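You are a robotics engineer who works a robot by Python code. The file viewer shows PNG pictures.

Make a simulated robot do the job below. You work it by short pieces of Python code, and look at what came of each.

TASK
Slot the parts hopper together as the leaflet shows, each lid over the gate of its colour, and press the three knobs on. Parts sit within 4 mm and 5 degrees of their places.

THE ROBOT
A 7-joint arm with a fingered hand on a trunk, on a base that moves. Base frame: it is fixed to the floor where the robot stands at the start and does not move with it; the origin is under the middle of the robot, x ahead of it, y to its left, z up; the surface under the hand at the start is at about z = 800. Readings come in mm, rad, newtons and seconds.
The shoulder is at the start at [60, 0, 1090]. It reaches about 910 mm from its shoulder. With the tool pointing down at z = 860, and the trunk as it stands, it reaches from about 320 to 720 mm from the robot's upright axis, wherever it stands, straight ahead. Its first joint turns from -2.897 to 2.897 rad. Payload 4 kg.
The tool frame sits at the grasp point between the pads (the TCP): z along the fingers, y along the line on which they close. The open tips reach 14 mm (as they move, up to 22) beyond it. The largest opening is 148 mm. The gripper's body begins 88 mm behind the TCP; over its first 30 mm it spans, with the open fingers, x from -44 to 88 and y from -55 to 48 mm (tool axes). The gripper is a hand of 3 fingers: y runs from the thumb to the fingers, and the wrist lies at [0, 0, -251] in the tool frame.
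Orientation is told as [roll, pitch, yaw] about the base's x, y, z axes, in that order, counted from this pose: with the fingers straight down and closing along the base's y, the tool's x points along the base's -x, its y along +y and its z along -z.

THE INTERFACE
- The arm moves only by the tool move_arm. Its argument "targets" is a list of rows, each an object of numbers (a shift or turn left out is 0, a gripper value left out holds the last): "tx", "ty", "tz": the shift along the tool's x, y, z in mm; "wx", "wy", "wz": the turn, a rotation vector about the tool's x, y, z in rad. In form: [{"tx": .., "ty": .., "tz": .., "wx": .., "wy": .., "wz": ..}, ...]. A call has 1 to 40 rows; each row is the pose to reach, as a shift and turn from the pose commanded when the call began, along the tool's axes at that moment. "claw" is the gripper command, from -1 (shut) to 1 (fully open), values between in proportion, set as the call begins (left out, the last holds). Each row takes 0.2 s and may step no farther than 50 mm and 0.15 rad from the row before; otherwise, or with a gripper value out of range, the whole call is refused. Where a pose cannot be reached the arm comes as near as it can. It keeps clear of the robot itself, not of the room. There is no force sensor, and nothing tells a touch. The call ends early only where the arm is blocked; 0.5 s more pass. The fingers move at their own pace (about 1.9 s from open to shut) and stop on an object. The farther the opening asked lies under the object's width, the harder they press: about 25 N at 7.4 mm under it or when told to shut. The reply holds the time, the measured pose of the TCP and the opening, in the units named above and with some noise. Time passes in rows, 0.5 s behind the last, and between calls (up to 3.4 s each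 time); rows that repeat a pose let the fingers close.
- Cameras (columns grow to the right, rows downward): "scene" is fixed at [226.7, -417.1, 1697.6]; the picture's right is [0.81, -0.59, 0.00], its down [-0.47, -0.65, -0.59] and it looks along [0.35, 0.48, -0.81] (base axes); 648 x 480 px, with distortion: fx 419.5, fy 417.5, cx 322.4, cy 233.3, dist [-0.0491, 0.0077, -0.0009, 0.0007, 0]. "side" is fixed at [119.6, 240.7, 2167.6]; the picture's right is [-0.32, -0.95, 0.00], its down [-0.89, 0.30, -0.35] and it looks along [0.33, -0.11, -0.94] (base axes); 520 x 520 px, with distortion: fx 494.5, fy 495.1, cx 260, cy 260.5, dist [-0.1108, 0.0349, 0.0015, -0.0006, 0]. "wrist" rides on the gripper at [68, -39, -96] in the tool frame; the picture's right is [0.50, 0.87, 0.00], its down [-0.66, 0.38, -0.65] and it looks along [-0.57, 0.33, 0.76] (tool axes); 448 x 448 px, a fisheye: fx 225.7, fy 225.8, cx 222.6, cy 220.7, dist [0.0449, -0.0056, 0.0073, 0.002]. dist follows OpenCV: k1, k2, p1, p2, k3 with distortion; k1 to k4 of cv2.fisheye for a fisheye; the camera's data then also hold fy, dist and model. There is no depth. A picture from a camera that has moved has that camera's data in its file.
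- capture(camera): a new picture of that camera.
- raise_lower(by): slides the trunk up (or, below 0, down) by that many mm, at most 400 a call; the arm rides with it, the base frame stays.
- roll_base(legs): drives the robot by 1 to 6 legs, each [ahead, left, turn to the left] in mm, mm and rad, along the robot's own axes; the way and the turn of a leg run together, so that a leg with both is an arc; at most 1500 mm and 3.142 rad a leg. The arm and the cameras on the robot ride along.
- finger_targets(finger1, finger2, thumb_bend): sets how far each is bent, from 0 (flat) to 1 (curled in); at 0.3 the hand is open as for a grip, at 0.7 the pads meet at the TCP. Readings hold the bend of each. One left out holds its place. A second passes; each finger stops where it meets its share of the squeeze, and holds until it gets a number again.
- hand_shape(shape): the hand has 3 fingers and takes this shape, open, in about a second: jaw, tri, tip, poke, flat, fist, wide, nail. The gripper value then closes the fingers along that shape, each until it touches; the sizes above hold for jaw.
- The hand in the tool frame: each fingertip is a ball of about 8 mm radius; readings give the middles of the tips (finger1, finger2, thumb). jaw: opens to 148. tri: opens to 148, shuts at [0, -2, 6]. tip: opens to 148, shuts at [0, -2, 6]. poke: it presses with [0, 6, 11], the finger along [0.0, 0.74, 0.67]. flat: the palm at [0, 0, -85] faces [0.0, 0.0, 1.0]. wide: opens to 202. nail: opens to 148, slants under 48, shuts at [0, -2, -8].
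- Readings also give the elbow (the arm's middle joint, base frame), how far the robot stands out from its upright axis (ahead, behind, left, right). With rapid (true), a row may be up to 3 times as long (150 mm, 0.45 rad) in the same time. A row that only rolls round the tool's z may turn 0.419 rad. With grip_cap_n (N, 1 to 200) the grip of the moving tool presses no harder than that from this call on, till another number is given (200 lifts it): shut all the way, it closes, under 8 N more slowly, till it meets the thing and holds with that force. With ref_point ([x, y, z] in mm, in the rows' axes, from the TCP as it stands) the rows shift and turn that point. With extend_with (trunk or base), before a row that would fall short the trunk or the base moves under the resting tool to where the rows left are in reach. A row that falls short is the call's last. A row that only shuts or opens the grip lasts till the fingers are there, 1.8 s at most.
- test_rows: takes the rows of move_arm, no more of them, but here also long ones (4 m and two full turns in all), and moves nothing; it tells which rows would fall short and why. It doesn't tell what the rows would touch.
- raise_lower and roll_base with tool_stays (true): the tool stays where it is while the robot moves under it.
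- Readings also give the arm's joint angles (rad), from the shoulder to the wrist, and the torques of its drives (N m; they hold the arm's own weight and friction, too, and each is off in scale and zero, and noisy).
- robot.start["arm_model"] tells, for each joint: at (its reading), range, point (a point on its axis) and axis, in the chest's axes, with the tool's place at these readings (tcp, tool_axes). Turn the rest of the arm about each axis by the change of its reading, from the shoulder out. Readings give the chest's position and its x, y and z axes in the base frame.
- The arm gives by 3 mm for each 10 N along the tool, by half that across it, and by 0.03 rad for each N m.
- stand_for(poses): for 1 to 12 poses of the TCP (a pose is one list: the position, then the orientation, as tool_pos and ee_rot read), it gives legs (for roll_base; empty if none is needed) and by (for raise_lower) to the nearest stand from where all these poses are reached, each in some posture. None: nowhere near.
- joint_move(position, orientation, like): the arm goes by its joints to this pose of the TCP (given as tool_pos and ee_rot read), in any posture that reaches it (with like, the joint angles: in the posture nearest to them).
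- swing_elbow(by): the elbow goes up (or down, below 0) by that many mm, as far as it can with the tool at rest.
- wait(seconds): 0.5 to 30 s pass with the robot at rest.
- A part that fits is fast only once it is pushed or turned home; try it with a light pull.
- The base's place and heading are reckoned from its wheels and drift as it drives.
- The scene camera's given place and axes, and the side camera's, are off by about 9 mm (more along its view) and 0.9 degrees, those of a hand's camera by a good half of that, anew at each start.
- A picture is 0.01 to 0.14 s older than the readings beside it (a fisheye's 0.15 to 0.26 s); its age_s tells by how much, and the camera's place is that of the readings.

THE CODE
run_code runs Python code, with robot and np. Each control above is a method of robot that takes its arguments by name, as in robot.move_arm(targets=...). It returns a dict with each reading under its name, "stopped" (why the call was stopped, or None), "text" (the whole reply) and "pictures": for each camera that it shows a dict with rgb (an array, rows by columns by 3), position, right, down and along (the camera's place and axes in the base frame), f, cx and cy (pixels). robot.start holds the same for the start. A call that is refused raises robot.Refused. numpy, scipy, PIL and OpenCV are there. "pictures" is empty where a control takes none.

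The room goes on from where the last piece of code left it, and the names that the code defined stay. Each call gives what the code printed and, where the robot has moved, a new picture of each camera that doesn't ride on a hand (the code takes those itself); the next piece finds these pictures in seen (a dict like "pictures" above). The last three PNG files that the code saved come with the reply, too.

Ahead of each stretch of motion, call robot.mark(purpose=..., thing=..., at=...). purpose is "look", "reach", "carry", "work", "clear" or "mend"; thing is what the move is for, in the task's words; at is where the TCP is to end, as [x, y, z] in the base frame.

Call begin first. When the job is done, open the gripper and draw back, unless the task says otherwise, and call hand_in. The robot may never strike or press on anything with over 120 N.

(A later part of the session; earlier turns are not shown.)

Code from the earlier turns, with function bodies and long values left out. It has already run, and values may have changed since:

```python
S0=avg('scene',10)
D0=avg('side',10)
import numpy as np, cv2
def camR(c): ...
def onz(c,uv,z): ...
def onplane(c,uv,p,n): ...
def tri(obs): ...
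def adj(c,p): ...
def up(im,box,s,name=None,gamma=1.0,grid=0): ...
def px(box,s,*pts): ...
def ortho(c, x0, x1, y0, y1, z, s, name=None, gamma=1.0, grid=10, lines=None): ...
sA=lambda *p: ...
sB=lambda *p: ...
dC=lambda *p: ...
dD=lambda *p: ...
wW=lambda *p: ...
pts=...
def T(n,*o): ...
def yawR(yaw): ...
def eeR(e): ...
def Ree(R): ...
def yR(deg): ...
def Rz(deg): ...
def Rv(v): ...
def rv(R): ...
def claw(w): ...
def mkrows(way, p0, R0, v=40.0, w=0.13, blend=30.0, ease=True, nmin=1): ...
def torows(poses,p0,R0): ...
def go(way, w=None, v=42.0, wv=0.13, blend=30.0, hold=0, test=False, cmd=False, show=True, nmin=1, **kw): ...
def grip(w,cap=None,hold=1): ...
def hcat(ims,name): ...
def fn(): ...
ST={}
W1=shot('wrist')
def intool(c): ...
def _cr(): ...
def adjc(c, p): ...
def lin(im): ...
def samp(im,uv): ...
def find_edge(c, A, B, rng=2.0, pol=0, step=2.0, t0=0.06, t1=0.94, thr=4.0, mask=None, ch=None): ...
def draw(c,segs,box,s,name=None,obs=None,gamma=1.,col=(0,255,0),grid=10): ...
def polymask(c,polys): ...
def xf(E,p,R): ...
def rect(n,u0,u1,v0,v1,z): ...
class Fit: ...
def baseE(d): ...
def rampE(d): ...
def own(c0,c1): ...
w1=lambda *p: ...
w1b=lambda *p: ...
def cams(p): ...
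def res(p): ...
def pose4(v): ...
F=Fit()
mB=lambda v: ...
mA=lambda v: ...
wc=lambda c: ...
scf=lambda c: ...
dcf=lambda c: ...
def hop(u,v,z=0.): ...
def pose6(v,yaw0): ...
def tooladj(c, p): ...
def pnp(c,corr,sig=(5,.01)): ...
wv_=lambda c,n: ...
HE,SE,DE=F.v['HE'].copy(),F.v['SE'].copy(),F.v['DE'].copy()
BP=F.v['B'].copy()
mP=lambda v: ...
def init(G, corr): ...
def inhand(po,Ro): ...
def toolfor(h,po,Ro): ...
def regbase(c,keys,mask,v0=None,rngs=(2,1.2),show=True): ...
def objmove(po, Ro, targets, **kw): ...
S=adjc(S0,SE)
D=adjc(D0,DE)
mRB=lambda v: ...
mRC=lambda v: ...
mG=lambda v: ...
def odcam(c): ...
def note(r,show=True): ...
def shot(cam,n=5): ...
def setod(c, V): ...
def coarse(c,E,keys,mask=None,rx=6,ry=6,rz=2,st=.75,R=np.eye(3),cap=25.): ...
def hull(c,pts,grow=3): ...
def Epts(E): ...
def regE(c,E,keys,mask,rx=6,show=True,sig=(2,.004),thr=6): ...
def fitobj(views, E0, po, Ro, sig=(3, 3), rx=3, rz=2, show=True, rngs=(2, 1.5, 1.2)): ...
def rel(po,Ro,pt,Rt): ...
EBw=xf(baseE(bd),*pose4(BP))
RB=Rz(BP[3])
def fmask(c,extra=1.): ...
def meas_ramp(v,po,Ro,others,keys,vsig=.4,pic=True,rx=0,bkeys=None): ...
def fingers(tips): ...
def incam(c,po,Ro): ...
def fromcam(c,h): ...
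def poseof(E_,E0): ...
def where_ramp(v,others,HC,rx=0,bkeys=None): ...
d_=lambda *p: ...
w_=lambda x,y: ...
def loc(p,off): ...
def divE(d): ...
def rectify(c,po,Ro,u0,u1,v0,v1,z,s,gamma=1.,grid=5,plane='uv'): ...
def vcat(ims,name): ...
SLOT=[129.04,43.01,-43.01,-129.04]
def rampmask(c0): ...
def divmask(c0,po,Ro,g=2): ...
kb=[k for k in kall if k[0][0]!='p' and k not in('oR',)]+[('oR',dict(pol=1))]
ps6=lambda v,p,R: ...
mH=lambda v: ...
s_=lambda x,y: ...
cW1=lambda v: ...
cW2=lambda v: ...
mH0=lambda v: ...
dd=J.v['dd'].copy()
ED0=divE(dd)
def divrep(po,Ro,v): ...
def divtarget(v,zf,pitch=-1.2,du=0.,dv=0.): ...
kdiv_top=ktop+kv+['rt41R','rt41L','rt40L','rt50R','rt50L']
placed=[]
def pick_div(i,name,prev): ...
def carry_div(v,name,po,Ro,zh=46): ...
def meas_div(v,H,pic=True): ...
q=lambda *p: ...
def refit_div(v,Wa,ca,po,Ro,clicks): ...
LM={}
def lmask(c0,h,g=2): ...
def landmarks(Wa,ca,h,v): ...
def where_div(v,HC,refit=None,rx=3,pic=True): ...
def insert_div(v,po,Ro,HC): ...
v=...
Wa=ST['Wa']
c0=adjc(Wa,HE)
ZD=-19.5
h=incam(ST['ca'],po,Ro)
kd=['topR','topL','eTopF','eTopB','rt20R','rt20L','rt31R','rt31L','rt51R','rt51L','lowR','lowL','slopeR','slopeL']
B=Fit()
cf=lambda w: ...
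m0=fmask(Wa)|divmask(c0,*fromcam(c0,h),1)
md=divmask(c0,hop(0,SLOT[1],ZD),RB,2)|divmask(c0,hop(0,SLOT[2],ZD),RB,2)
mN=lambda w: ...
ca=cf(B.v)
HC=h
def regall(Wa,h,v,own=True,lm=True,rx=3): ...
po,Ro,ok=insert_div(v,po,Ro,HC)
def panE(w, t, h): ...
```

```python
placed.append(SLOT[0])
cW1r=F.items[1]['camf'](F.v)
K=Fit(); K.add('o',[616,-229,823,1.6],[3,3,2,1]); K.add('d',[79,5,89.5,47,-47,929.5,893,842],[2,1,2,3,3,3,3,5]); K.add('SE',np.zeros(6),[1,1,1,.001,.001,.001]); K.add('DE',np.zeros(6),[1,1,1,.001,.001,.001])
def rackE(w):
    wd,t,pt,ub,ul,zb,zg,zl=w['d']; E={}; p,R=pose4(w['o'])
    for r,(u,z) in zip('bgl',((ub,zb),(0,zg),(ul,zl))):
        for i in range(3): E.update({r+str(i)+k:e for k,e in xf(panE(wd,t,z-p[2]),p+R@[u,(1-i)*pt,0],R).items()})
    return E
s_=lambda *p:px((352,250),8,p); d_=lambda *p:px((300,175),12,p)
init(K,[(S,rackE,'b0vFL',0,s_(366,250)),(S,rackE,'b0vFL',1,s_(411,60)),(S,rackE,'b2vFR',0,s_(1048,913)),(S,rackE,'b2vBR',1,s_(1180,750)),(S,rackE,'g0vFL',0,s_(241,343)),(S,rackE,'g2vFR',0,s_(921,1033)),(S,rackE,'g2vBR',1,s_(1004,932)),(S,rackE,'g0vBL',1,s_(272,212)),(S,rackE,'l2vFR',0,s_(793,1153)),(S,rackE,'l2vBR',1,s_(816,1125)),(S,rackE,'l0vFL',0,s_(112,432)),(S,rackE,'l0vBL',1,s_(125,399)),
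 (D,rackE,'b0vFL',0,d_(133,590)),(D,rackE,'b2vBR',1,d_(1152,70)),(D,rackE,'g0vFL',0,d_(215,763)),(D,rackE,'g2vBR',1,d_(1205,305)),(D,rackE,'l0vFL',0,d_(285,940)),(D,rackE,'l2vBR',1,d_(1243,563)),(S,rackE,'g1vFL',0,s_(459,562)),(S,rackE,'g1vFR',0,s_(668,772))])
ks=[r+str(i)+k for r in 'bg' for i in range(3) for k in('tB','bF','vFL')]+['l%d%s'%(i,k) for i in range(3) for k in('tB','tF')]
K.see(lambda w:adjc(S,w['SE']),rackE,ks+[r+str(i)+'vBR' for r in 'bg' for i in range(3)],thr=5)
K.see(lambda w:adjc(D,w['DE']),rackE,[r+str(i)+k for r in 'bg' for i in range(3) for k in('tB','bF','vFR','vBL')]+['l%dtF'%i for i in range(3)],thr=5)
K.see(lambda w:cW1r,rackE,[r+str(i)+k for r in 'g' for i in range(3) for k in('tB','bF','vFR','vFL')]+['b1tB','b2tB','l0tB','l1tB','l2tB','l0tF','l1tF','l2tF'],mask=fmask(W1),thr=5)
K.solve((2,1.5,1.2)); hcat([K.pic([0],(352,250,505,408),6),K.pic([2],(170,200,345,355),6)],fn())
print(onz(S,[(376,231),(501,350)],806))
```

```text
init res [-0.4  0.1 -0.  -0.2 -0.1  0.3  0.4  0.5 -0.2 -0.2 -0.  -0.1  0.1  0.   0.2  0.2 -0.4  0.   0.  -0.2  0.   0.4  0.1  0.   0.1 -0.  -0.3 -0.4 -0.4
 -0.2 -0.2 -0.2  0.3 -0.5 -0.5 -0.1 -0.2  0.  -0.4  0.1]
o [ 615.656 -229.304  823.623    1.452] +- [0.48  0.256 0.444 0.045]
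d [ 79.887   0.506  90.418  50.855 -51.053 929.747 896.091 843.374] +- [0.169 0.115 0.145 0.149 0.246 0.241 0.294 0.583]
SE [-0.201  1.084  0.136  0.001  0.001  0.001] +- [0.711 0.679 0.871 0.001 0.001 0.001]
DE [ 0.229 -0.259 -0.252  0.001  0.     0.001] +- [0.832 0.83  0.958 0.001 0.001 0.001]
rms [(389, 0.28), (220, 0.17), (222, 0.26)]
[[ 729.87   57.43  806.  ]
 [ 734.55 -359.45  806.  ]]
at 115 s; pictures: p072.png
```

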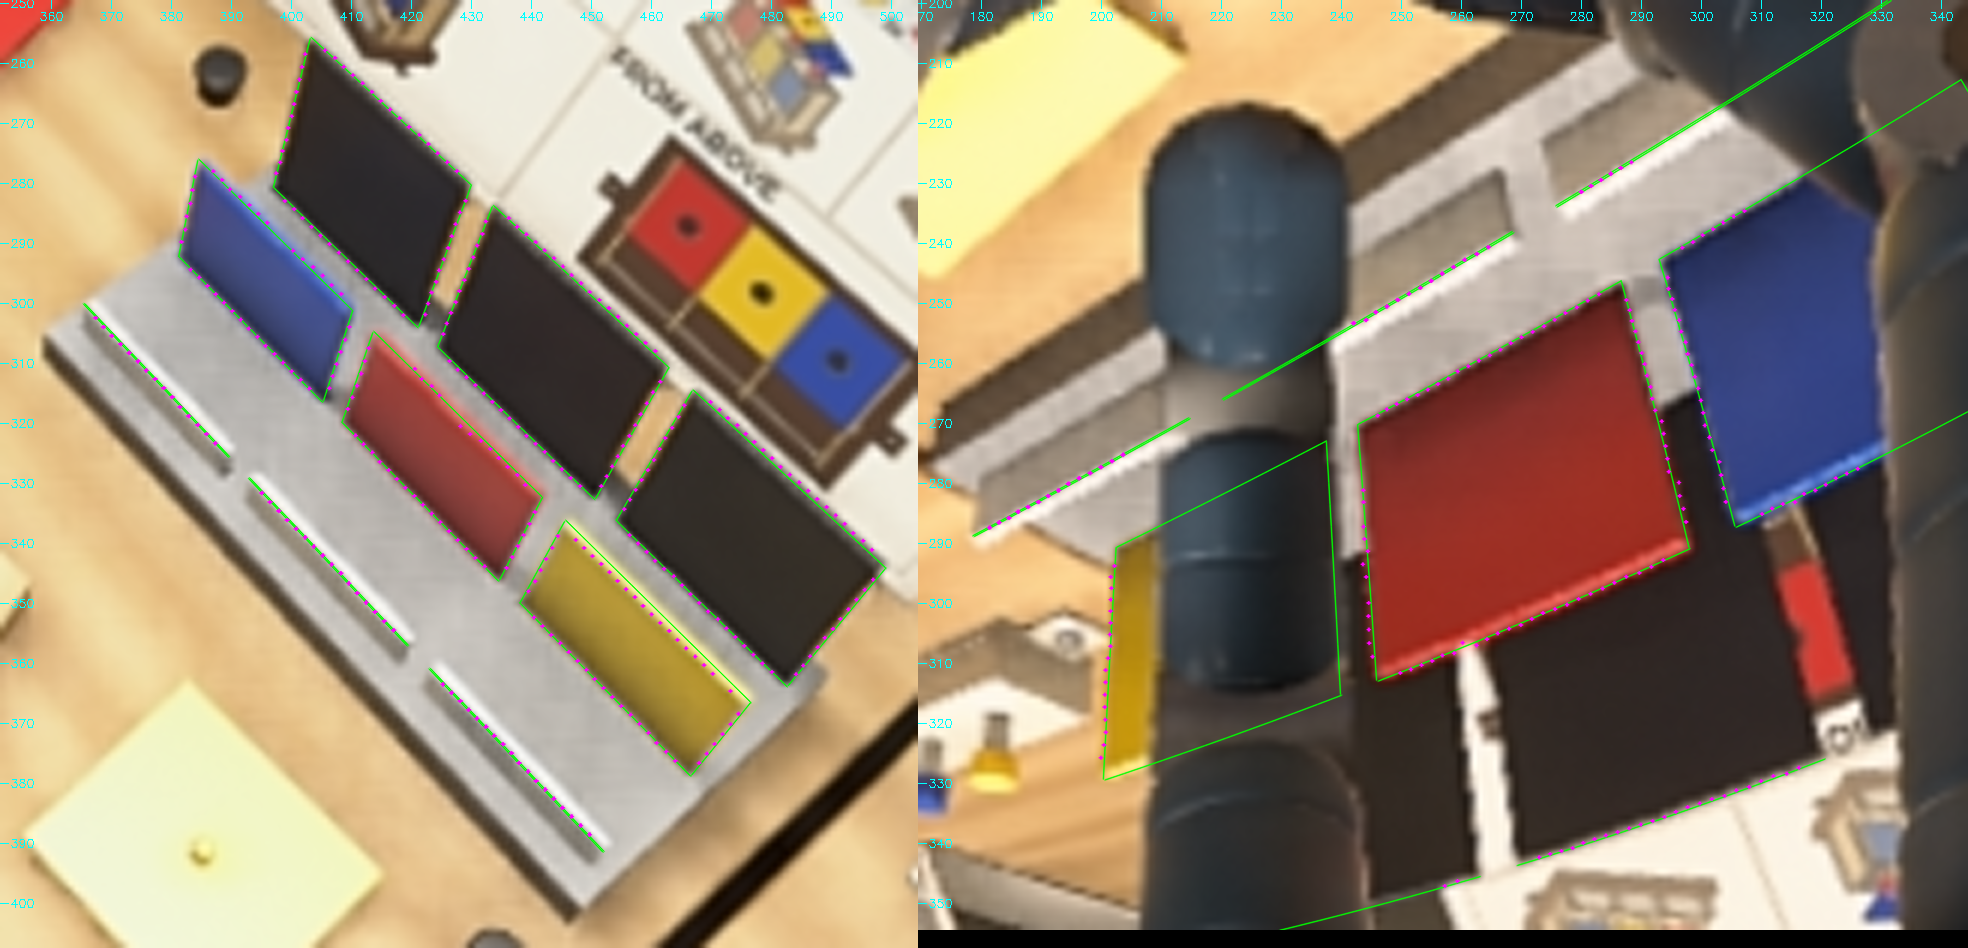

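```python
RK=np.array([618.0,-229.3,823.6]); 
def rk(u,i,z): p=RK+RB@[u,(1-i)*90.4,0]; p[2]=z; return p
YP=BP[3]-90
robot.mark(purpose='clear',thing='fourth divider',at=[463,236,1000])
grip(28)
go([(ST['p']+[0,0,55],ST['R']),(ST['p']+[40,-20,80],yR(-25))],blend=15)
R=yR(YP); p=rk(50.5+5,0,927+30)
robot.mark(purpose='reach',thing='first back panel',at=[float(p[0]),float(p[1]),917])
note(robot.roll_base(legs=[[-17,-193,0]]))
go([(p+[-30,20,30],R),(p,R)],hold=1,blend=25)
Wp=shot('wrist'); EP=panE(79.6,5,122)
draw(adjc(Wp,HE),[e for i in range(3) for e in xf(panE(79.6,5,103.5),rk(50.5,i,823.6),RB).values()]+[e for i in range(3) for e in xf(panE(79.6,5,69.5),rk(0,i,823.6),RB).values()],(60,0,400,330),5,fn(),gamma=.7);
```

```text
t 116.0 p [463.4  236.03 924.67] rpy [-0.97  0.41  1.02] w 27.0 tips [[17.4, 10.2, 6.3], [-17.9, 11.1, 6.2], [0.0, -22.3, 6.0]] 
  q [-0.572, 0.412, -0.34, 2.276, 0.25, 0.503, -1.552] tq [0.15, -11.87, -1.34, -4.0, -0.04, 0.07, 0.0] base [77.0, 143.1, 0.002] chest z 1149.5  
t 117.8 p [ 504.46  216.05 1005.8 ] rpy [ -0.21   0.22 -25.39] w 27.2 tips [[19.2, 10.3, 5.5], [-17.9, 11.1, 6.2], [0.0, -22.3, 6.0]] 
  q [-0.611, 0.302, -0.49, 2.107, 0.197, 0.782, -1.129] tq [-0.09, -10.56, -1.3, -5.12, -0.02, -0.03, 0.01] base [77.0, 143.1, 0.002] chest z 1149.5  
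t 119.6 p [ 488.43   24.27 1004.59] rpy [ -0.27   0.28 -25.13] w 27.2 tips [[19.2, 10.3, 5.5], [-17.9, 11.1, 6.2], [0.0, -22.3, 6.0]] 
  q [-0.611, 0.3, -0.489, 2.108, 0.197, 0.78, -1.131] tq [-0.25, -10.43, -1.79, -5.7, -0.1, 0.15, 0.01] base [58.3, -47.4, -0.001] chest z 1149.4  
t 122.3 p [ 670.65 -136.39  957.49] rpy [  0.16   0.19 -88.51] w 27.2 tips [[19.2, 10.3, 5.5], [-17.9, 11.1, 6.2], [0.0, -22.3, 6.0]] 
  q [-0.195, 0.901, -0.627, 1.346, 0.552, 1.07, -0.539] tq [-0.44, -19.55, -3.51, -5.31, 0.1, 0.03, -0.04] base [58.3, -47.2, -0.001] chest z 1149.7
at 122 s; pictures: scene, side, p073.png
```

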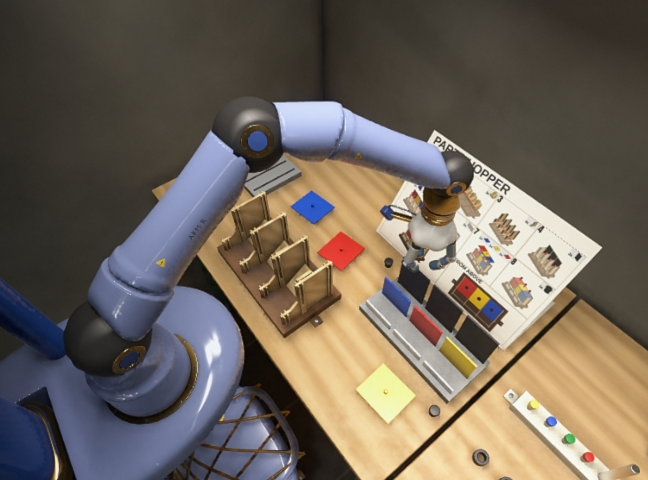

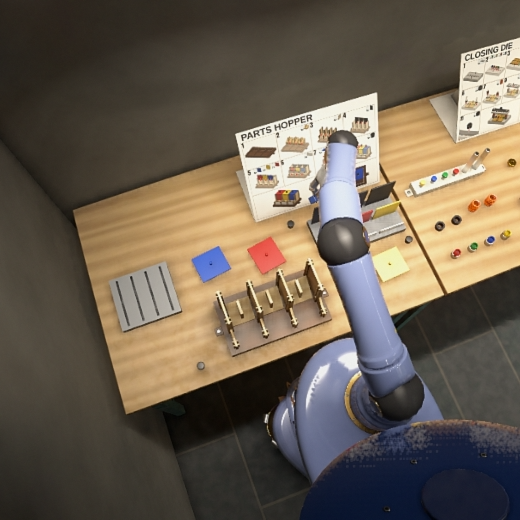

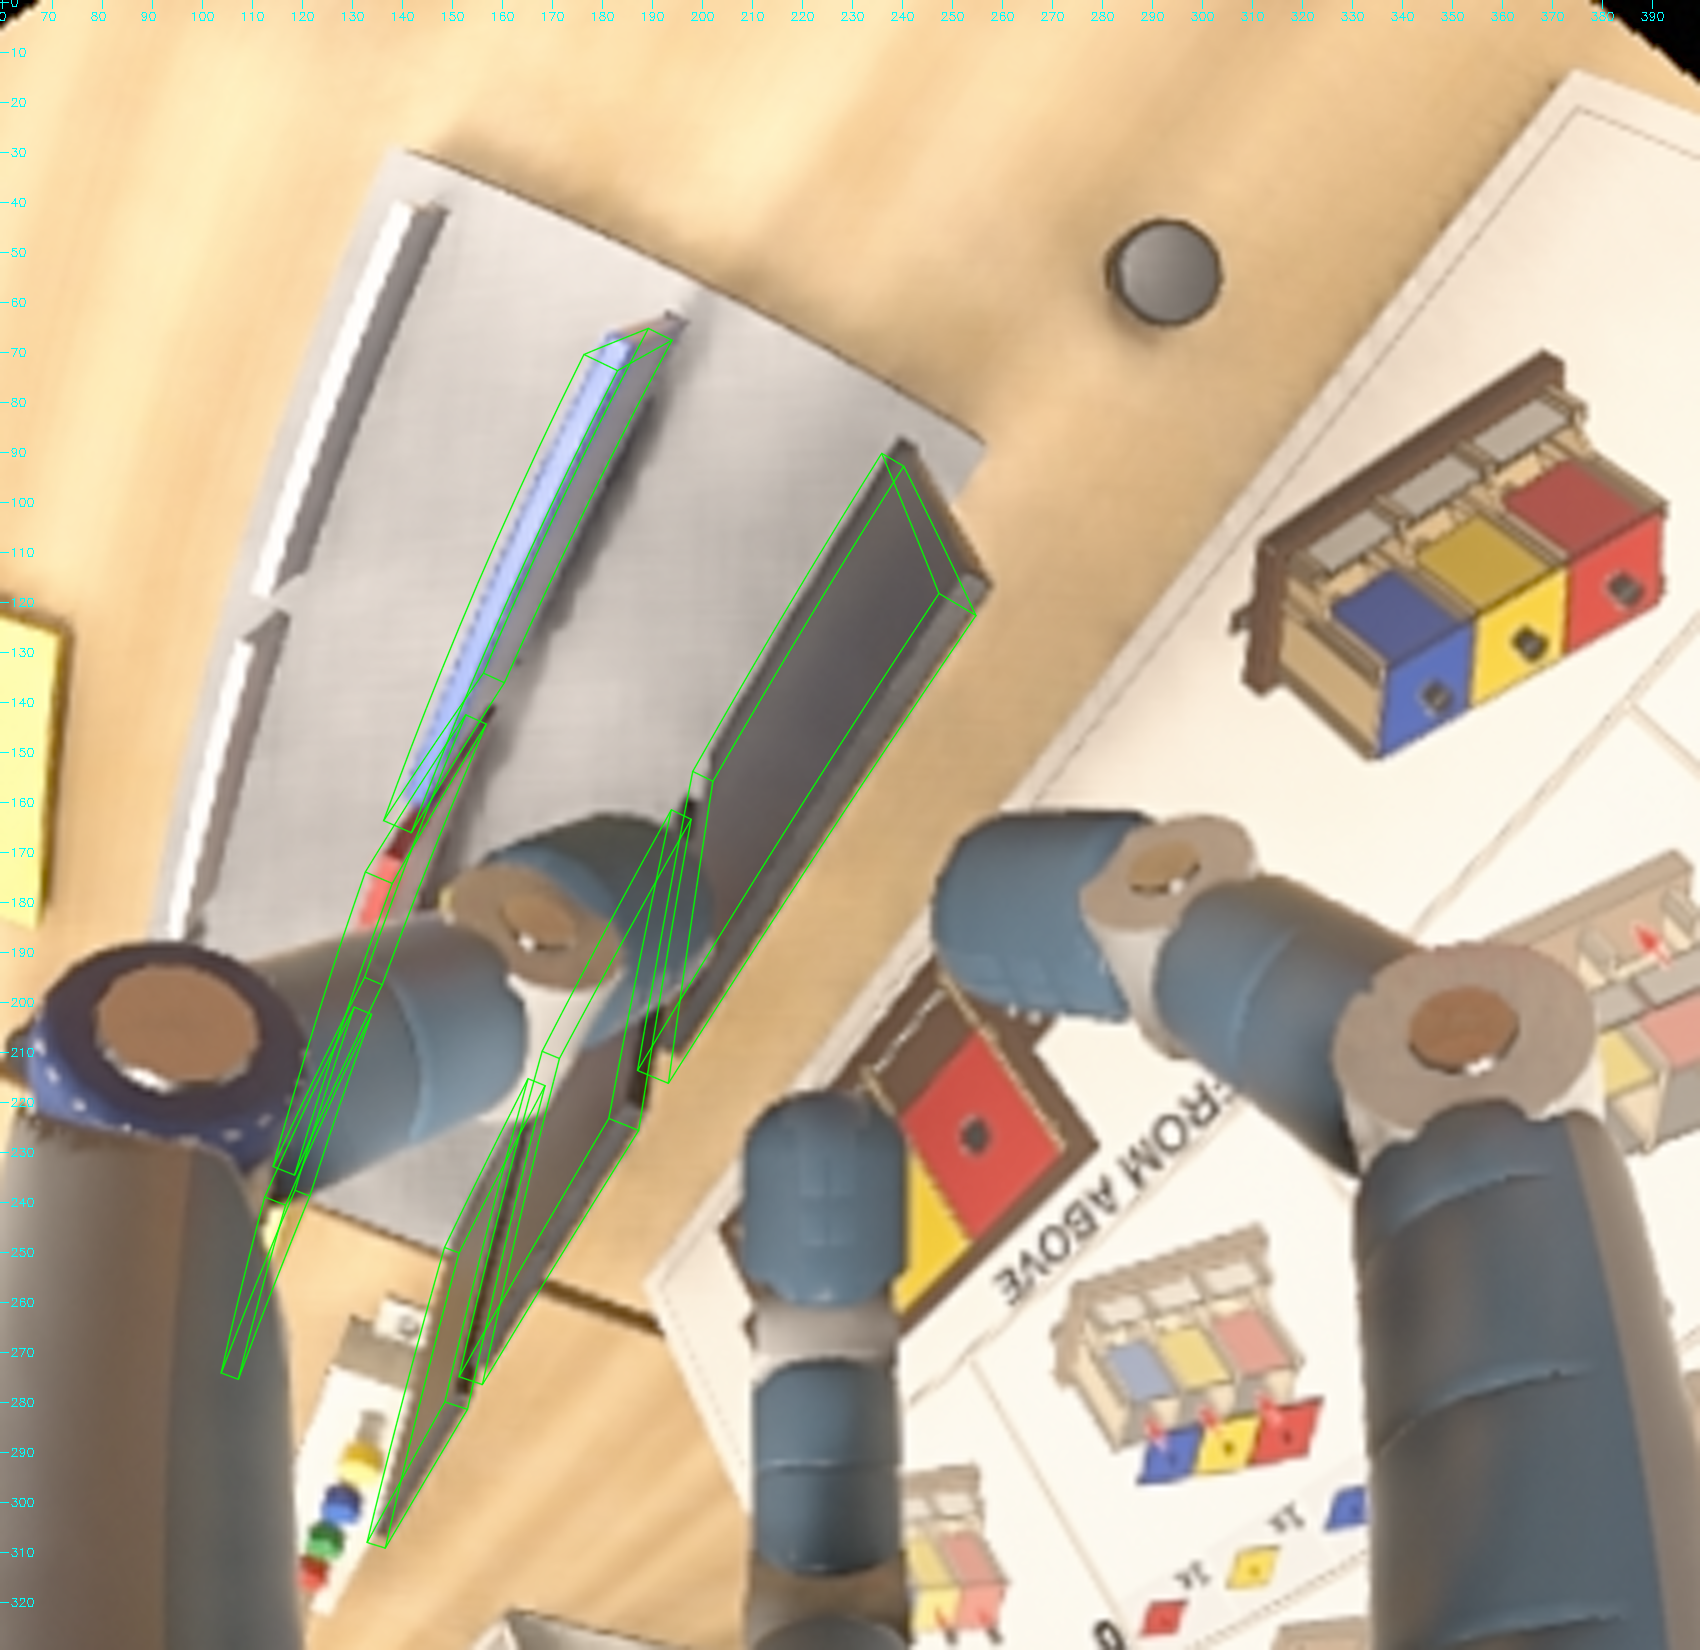

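```python
cp=adjc(Wp,HE); q=lambda *p:px((60,0),5,p)
K.add('V',np.zeros(6),[4,4,1,.003,.003,.004]); cP=lambda w:tooladj(cp,w['V'])
K.v['o']=np.array([617.5,-229.3,823.6,1.6]); K.v['d']=np.array([79.4,4.5,90.4,50.8,-50.8,927,893,842.5]); K.pri['d']=(K.v['d'].copy(),np.array([1,.5,1,2,2,3,3,3])); K.pri['o']=(K.v['o'].copy(),np.array([2,2,2,.05]))
K.v['V'][:3]=[-1,-3.5,0]
K.items=[]
K.see(lambda w:adjc(S,w['SE']),rackE,[r+str(i)+k for r in 'bg' for i in range(3) for k in('bF','vFL','vBR')]+['b%dtB'%i for i in range(3)]+['l%dtF'%i for i in range(3)]+['g2tF'],thr=5,sig=.6)
K.see(lambda w:adjc(D,w['DE']),rackE,[r+str(i)+k for r in 'bg' for i in range(3) for k in('bF','vFR','vBL')]+['b%dtB'%i for i in range(3)]+['l%dtF'%i for i in range(3)],thr=5,sig=.6)
K.see(lambda w:cW1r,rackE,[r+str(i)+k for r in 'g' for i in range(2) for k in('tB','bF','vFR','vFL')]+['b1tB','b2tB','l0tF','l1tF','l2tF'],mask=fmask(W1),thr=5,sig=.6)
K.see(cP,rackE,['b0tB','b0tF','b0tL','b0vBL','b0bF','b1tB','b2tB','g0tB','g0tF','g0tL','l0tB','l0tF','l0tL','l0tR','l1tB','l1tF','l1tL','g1tL'],mask=fmask(Wp),thr=4)
K.solve((2.5,1.5,1.2)); K.rep(3); K.pic([3],(80,20,280,260),7,fn(),gamma=.8)
up(Wp['rgbf'],(215,75,270,135),16,fn(),gamma=.6,grid=10);
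```

```text
o [ 615.294 -228.421  825.879    1.605] +- [0.564 0.288 0.508 0.04 ]
d [ 78.994   3.716  90.139  50.368 -49.779 928.909 895.351 844.294] +- [0.205 0.042 0.166 0.149 0.112 0.302 0.361 0.492]
SE [-0.159 -0.075 -0.122  0.    -0.     0.001] +- [0.734 0.689 0.907 0.001 0.001 0.001]
DE [-0.087 -0.319 -0.267  0.     0.     0.   ] +- [0.839 0.839 0.972 0.001 0.001 0.001]
V [-3.271 -3.532  2.085 -0.002 -0.001  0.001] +- [0.596 0.3   0.493 0.001 0.001 0.001]
rms [(304, 0.15), (183, 0.16), (170, 0.16), (362, 0.16)]
b0tB(40) -0.10; b0tF(31) -0.19; b0vBL(14) 0.11; b0bF(32) -0.00; b1tB(25) -0.10; b2tB(14) 0.01; g0tB(39) -0.09; g0tF(33) -0.10; g0tL(2) -0.48; l0tB(36) 0.21; l0tF(36) 0.20; l0tL(2) -0.11; l0tR(2) 0.51; l1tB(26) 0.29; l1tF(26) 0.21; l1tL(2) -0.21; g1tL(2) 0.56
at 122 s; pictures: p074.png, p075.png
```

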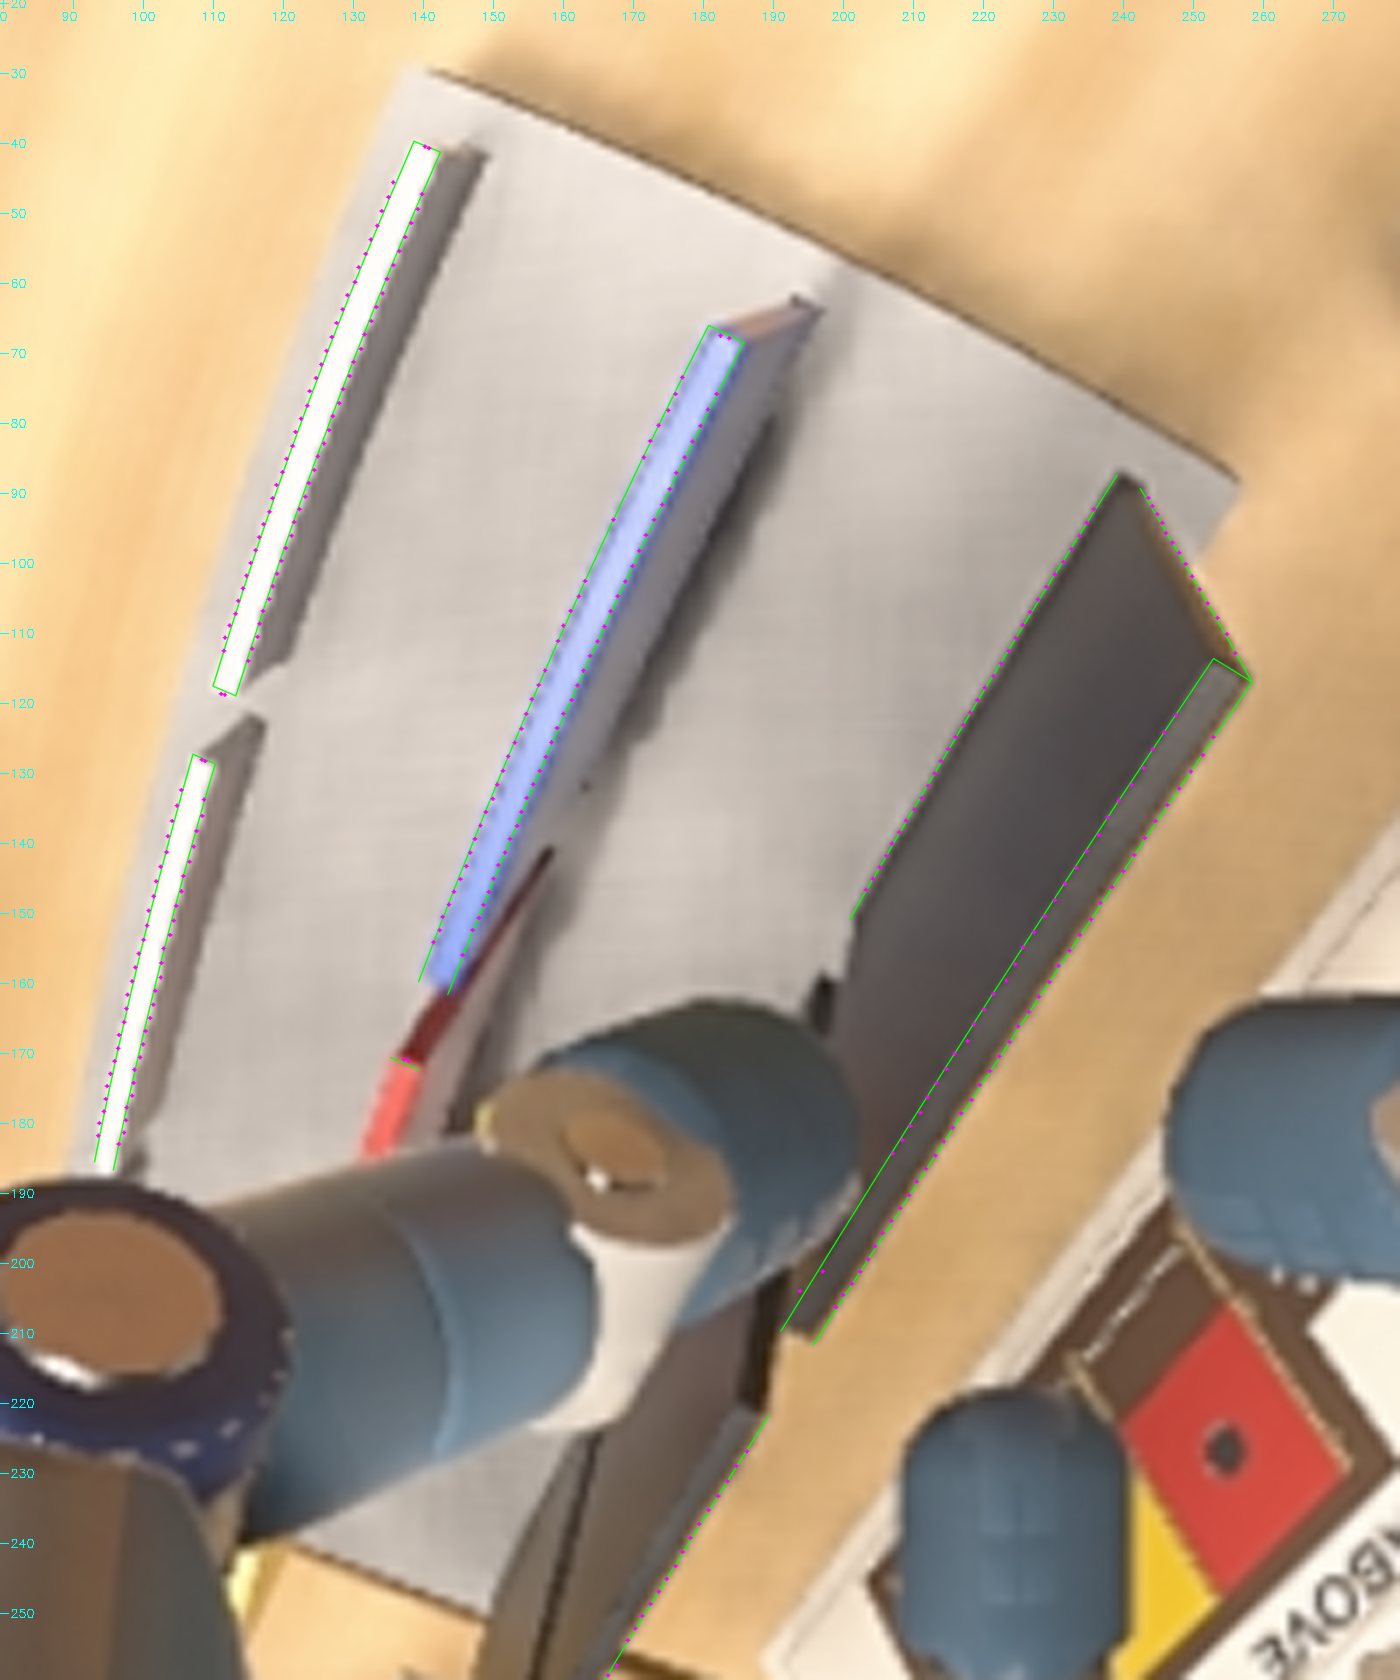

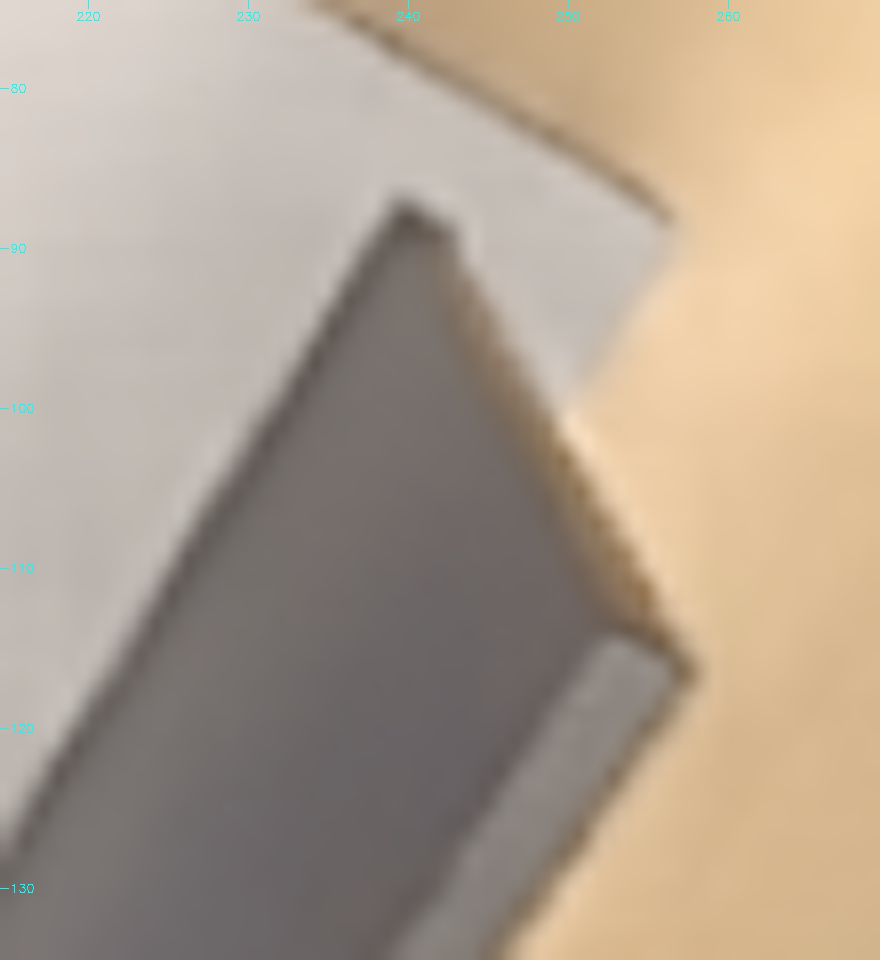

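```python
Wp=setod(Wp,K.v['V']*[1,1,0,0,0,0])
ko=K.v['o'].copy(); kdm=K.v['d'].copy(); dz=-2.
def rk(row,i):
    u,z={'b':(kdm[3],kdm[5]),'g':(0,kdm[6]),'l':(kdm[4],kdm[7])}[row]
    p=np.array(ko[:3])+RB@[u,(1-i)*kdm[2],0]; p[2]=z+dz; return p   # middle of the top edge
PW,PT=79.2,4.0; HB=122.
ZT=dd[2]+ZD   # top of the dividers above the base
CH=dict(l=(dd[9]+dd[12])/2,g=(dd[13]+dd[16])/2,b=(dd[17]+dd[20])/2); print(CH,ZT)
R=yR(YP); p=rk('b',0)+R@[0,3.4,10]
go([(p+[0,0,20],R),(p,R)],v=22,blend=6)
grip(0)
H=inhand(rk('b',0)-[0,0,HB],RB); print(H[0])
pt_,Rt_=toolfor(H,hop(CH['b'],86.03,ZT+14),RB)
robot.mark(purpose='carry',thing='first back panel',at=[float(pt_[0]),float(pt_[1]),942])
p0=ST['p']; way=[(p0+[0,0,50],ST['R']),(np.array([630,-60,pt_[2]+8]),Rt_),(pt_+[12,-20,10],Rt_),(pt_,Rt_)]
go(way,blend=18,hold=2,v=40)
Wa=shot('wrist'); Sa=shot('scene'); Da=shot('side'); c0=adjc(Wa,HE); po,Ro=ST['p']+ST['R']@H[0],ST['R']@H[1]
EDW=[xf(ED0,hop(0,s,ZD),RB) for s in SLOT]
kdt=[k for k in ED0 if k[:2] in('rt','re','eT','eL') or k[:-1] in('top','low','slope')]
draw(c0,[E[k] for E in EDW for k in kdt]+list(xf(panE(PW,PT,HB),po,Ro).values()),(40,0,340,280),5.5,fn(),gamma=.8);
hcat([draw(adjc(Sa,SE),list(xf(panE(PW,PT,HB),po,Ro).values()),(235,130,315,240),9),up(Wa['rgbf'],(170,50,280,170),10,gamma=.7,grid=10)],fn())
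```

```text
OD [-3.06  1.37  0.  ] [ 0.    0.   -0.05]
{'l': np.float64(-59.93759578256982), 'g': np.float64(-14.745307100117419), 'b': np.float64(60.493664656000185)} 122.1333890272021
t 123.4 p [ 664.85 -138.33  917.06] rpy [ -0.21  -0.34 -88.55] w 27.2 tips [[19.2, 10.3, 5.5], [-17.9, 11.1, 6.2], [0.0, -22.3, 6.0]] 
  q [-0.192, 0.955, -0.593, 1.37, 0.569, 0.99, -0.545] tq [-0.17, -20.06, -3.97, -5.03, 0.06, 0.02, -0.02] base [58.3, -47.2, -0.001] chest z 1149.7  
t 124.7 p [ 664.99 -138.02  917.4 ] rpy [ -0.15  -0.34 -88.53] w 5.0 tips [[6.8, 5.7, 6.8], [-8.8, 6.2, 5.7], [0.3, -13.2, 6.4]] 
  q [-0.192, 0.955, -0.593, 1.37, 0.571, 0.99, -0.545] tq [0.32, -19.29, -4.03, -5.02, -0.01, 0.03, -0.01] base [58.3, -47.1, -0.001] chest z 1149.7  
[  1.83  -1.56 112.49]
t 128.1 p [ 504.17  186.55 1075.89] rpy [ -0.15  -0.32 -88.52] w 3.1 tips [[6.7, 3.9, 5.3], [-4.3, 3.6, 4.7], [0.5, -9.3, 6.0]] 
  q [-1.086, 0.442, -0.703, 1.714, 0.307, 1.105, 0.264] tq [0.47, -13.45, -2.81, -6.24, 0.11, -0.03, -0.06] base [58.3, -47.2, -0.001] chest z 1149.0
at 128 s; pictures: scene, side, p076.png, p077.png
```

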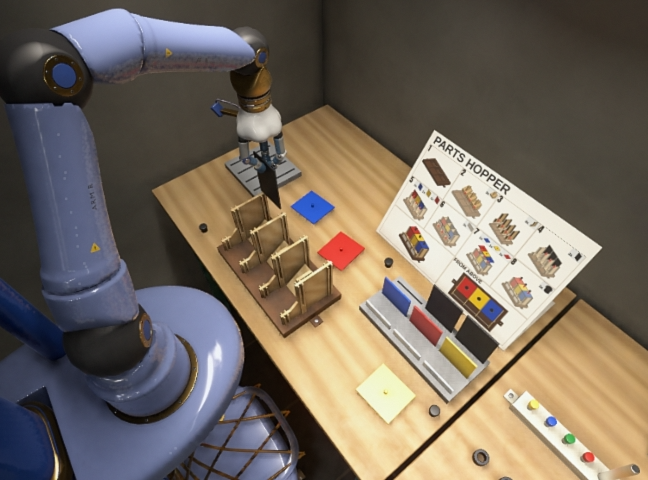

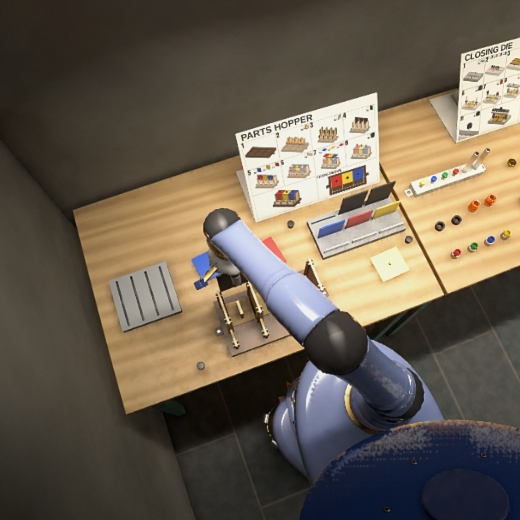

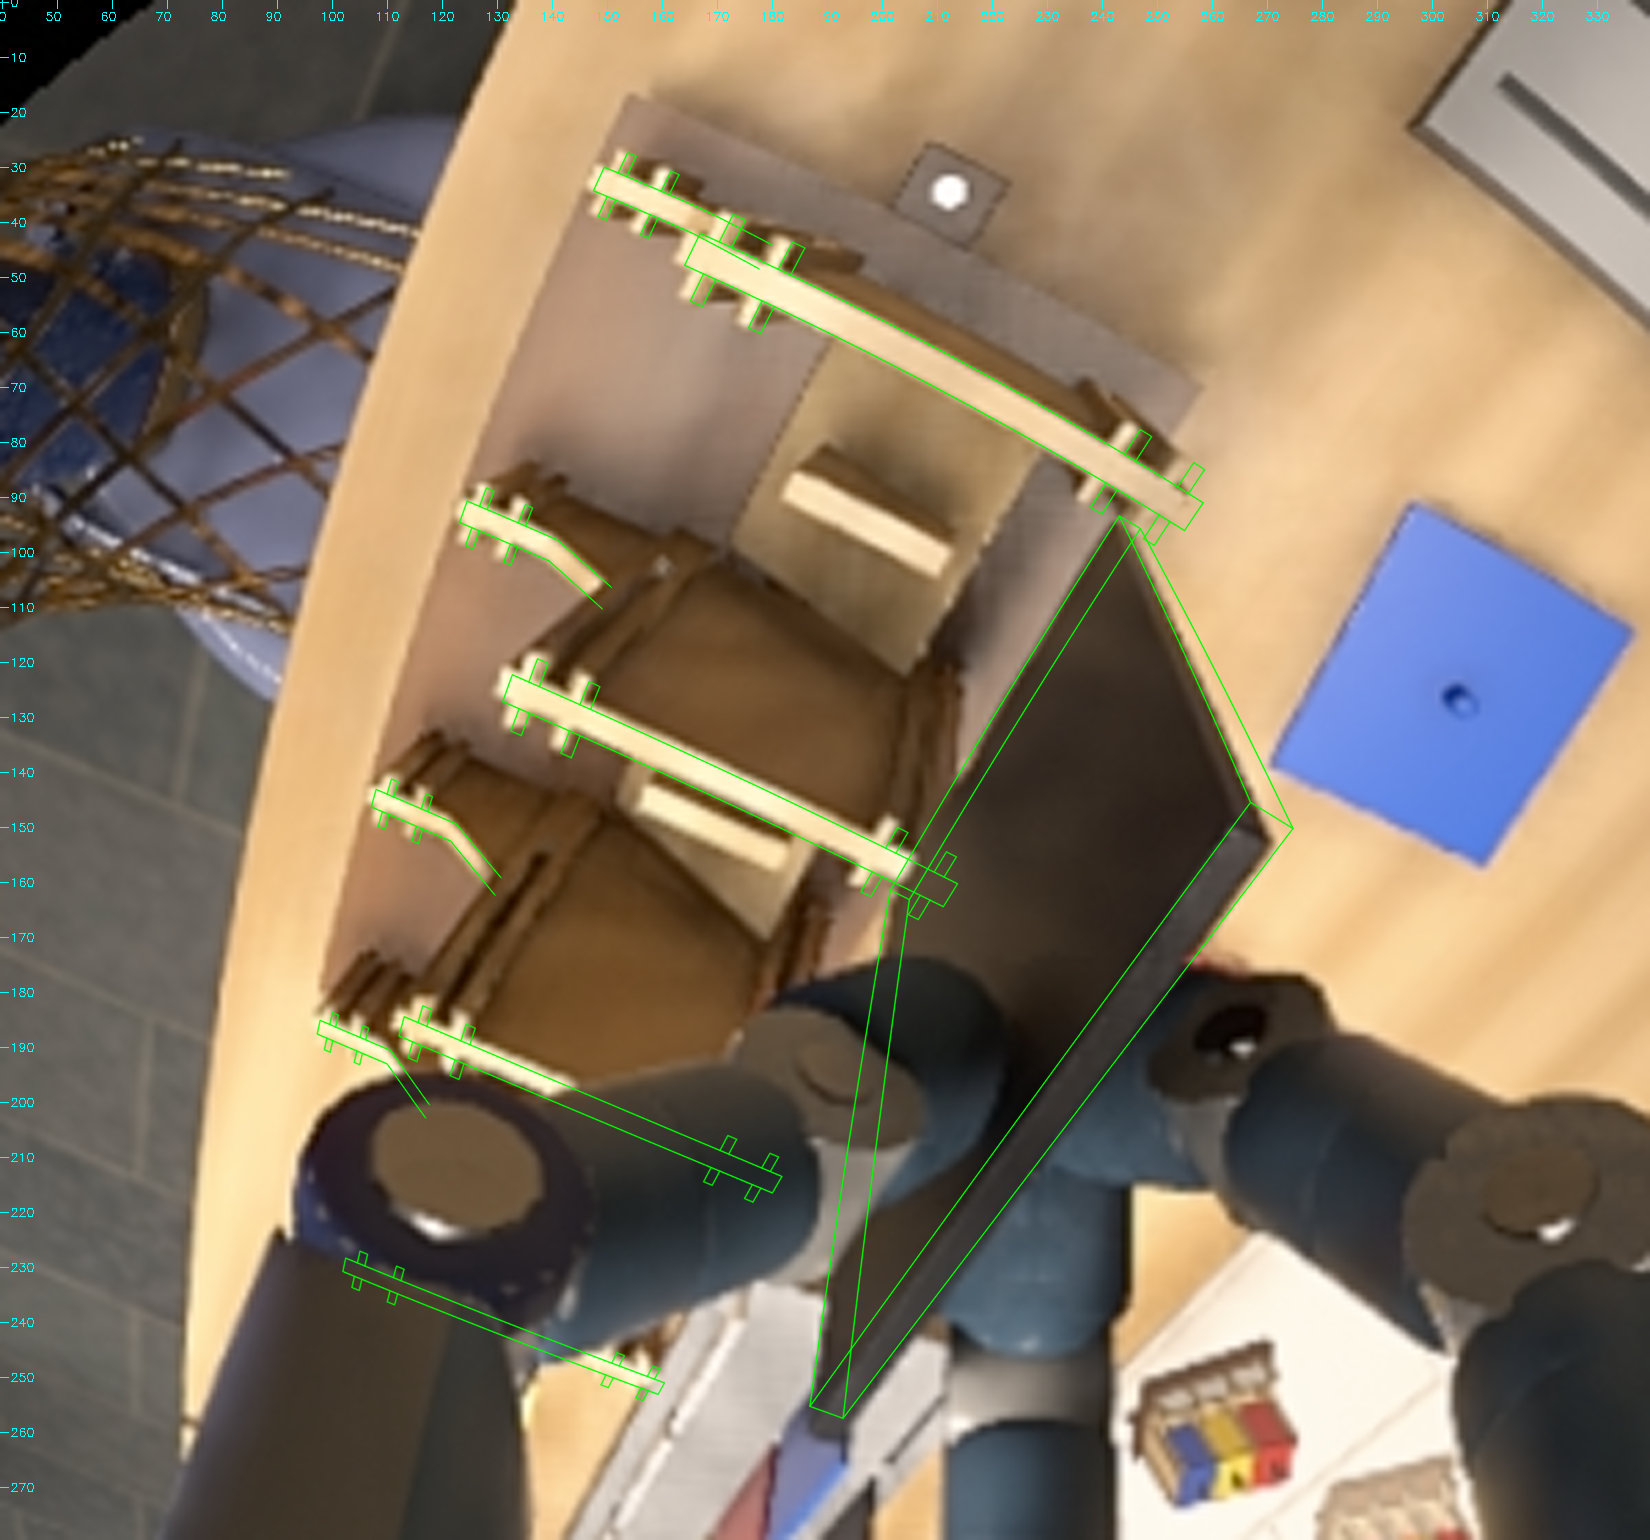

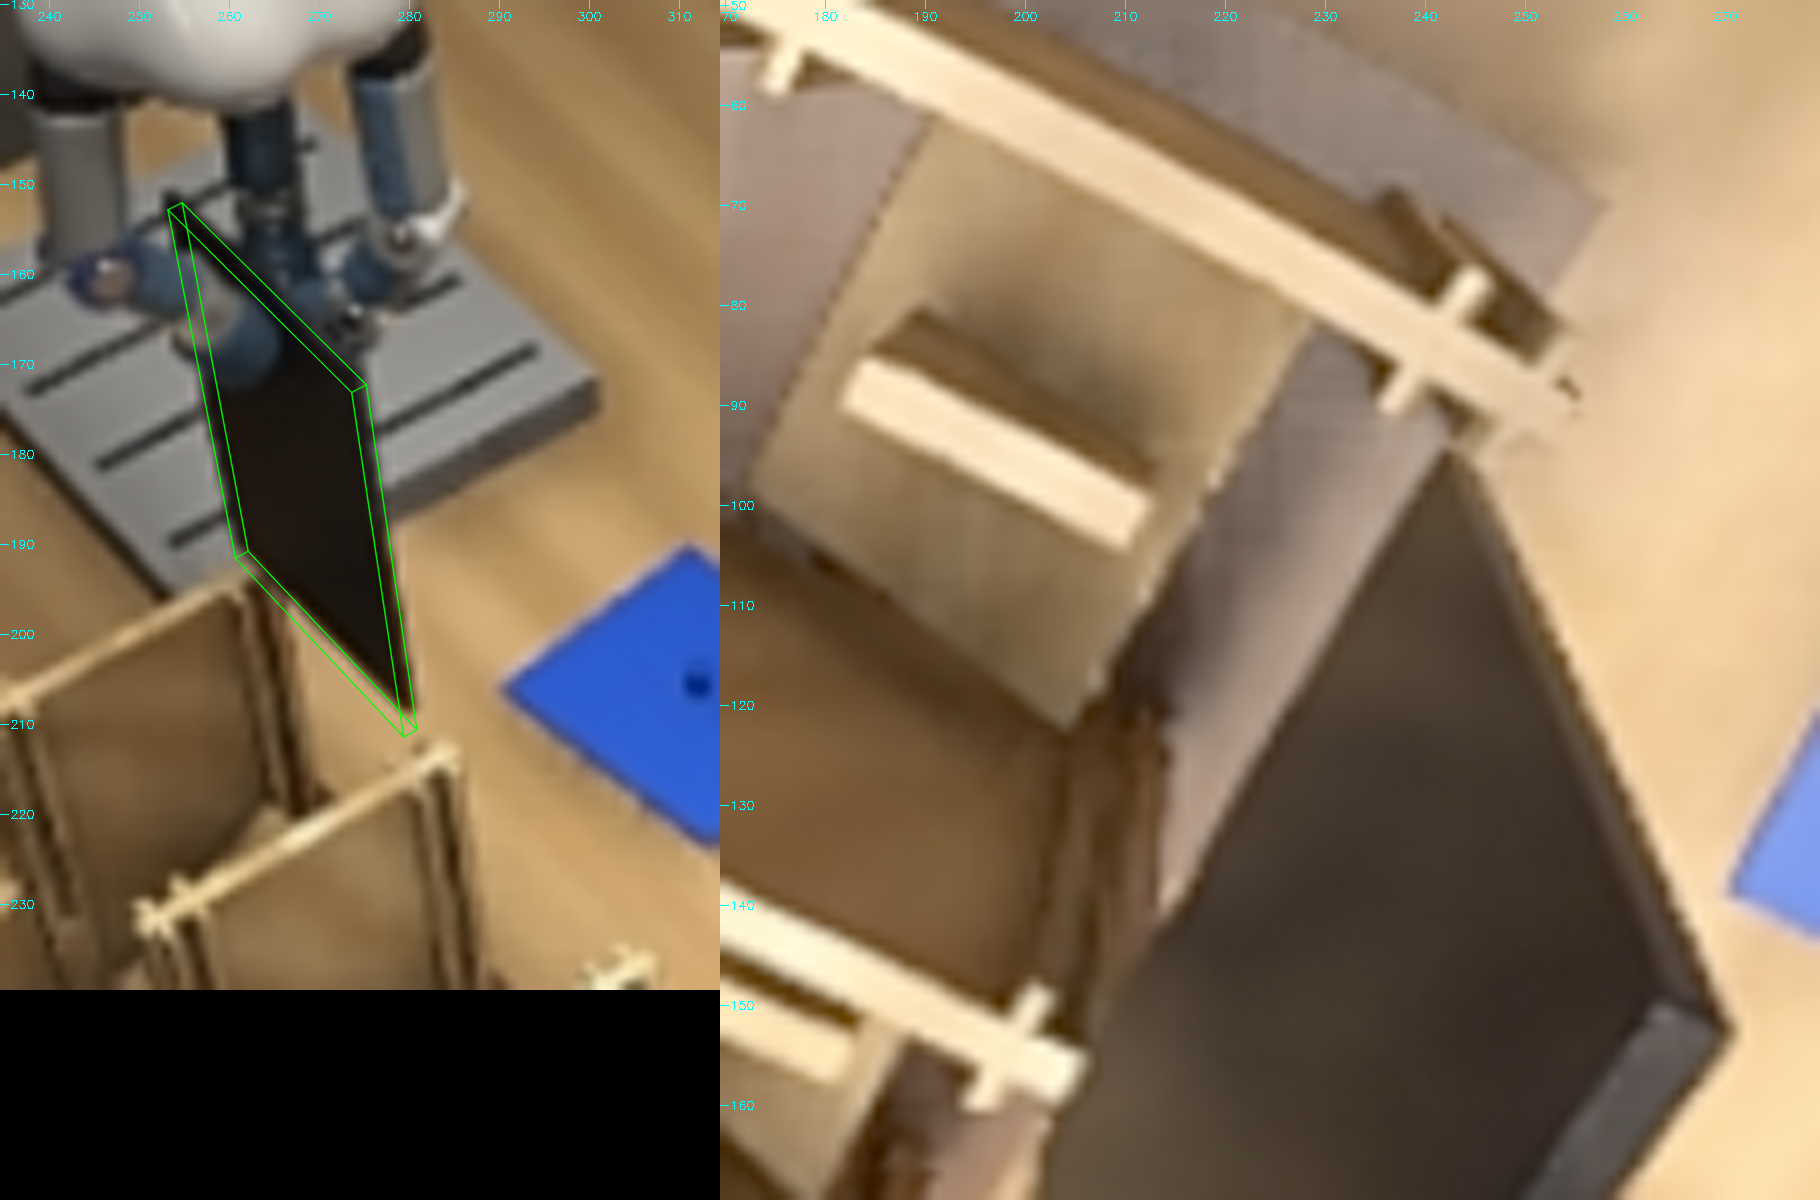

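```python
import inspect
print(kdt, len(EDW), list(EDW[0].keys()))
print(po,np.degrees(rv(Ro)), HB, PW, PT)
print([m for m in dir(Fit) if not m.startswith('__')])
EP=panE(PW,PT,HB)
Ew=xf(EP,po,Ro)
segs=list(Ew.values())+[E[k] for E in EDW for k in kdt]
a=draw(c0,segs,(140,40,320,300),5,fn())
b=up(c0['rgbf'],(140,40,320,300),5,fn())
```

```text
['topR', 'slopeR', 'lowR', 'rt00R', 'rt01R', 're0R', 'rt10R', 'rt11R', 're1R', 'rt20R', 'rt21R', 're2R', 'rt30R', 'rt31R', 're3R', 'rt40R', 'rt41R', 're4R', 'rt50R', 'rt51R', 're5R', 'topL', 'slopeL', 'lowL', 'rt00L', 'rt01L', 're0L', 'rt10L', 'rt11L', 're1L', 'rt20L', 'rt21L', 're2L', 'rt30L', 'rt31L', 're3L', 'rt40L', 'rt41L', 're4L', 'rt50L', 'rt51L', 're5L', 'eLow', 'eTopF', 'eTopB'] 4 ['botR', 'backR', 'topR', 'tfrontR', 'slopeR', 'lowR', 'frontR', 'r00R', 'rr00R', 'rt00R', 'r01R', 'rr01R', 'rt01R', 're0R', 'r10R', 'rr10R', 'rt10R', 'r11R', 'rr11R', 'rt11R', 're1R', 'r20R', 'rr20R', 'rt20R', 'r21R', 'rr21R', 'rt21R', 're2R', 'r30R', 'rr30R', 'rt30R', 'r31R', 'rr31R', 'rt31R', 're3R', 'r40R', 'rr40R', 'rt40R', 'r41R', 'rr41R', 'rt41R', 're4R', 'r50R', 'rr50R', 'rt50R', 'r51R', 'rr51R', 'rt51R', 're5R', 'botL', 'backL', 'topL', 'tfrontL', 'slopeL', 'lowL', 'frontL', 'r00L', 'rr00L', 'rt00L', 'r01L', 'rr01L', 'rt01L', 're0L', 'r10L', 'rr10L', 'rt10L', 'r11L', 'rr11L', 'rt11L', 're1L', 'r20L', 'rr20L', 'rt20L', 'r21L', 'rr21L', 'rt21L', 're2L', 'r30L', 'rr30L', 'rt30L', 'r31L', 'rr31L', 'rt31L', 're3L', 'r40L', 'rr40L', 'rt40L', 'r41L', 'rr41L', 'rt41L', 're4L', 'r50L', 'rr50L', 'rt50L', 'r51L', 'rr51L', 'rt51L', 're5L', 'eLow', 'eTopF', 'eTopB', 'eBot']
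[502.29 187.69 963.39] [0.01 0.   1.61] 122.0 79.2 4.0
['add', 'measure', 'pic', 'rep', 'resid', 'see', 'solve']
at 128 s; pictures: p078.png, p079.png
```

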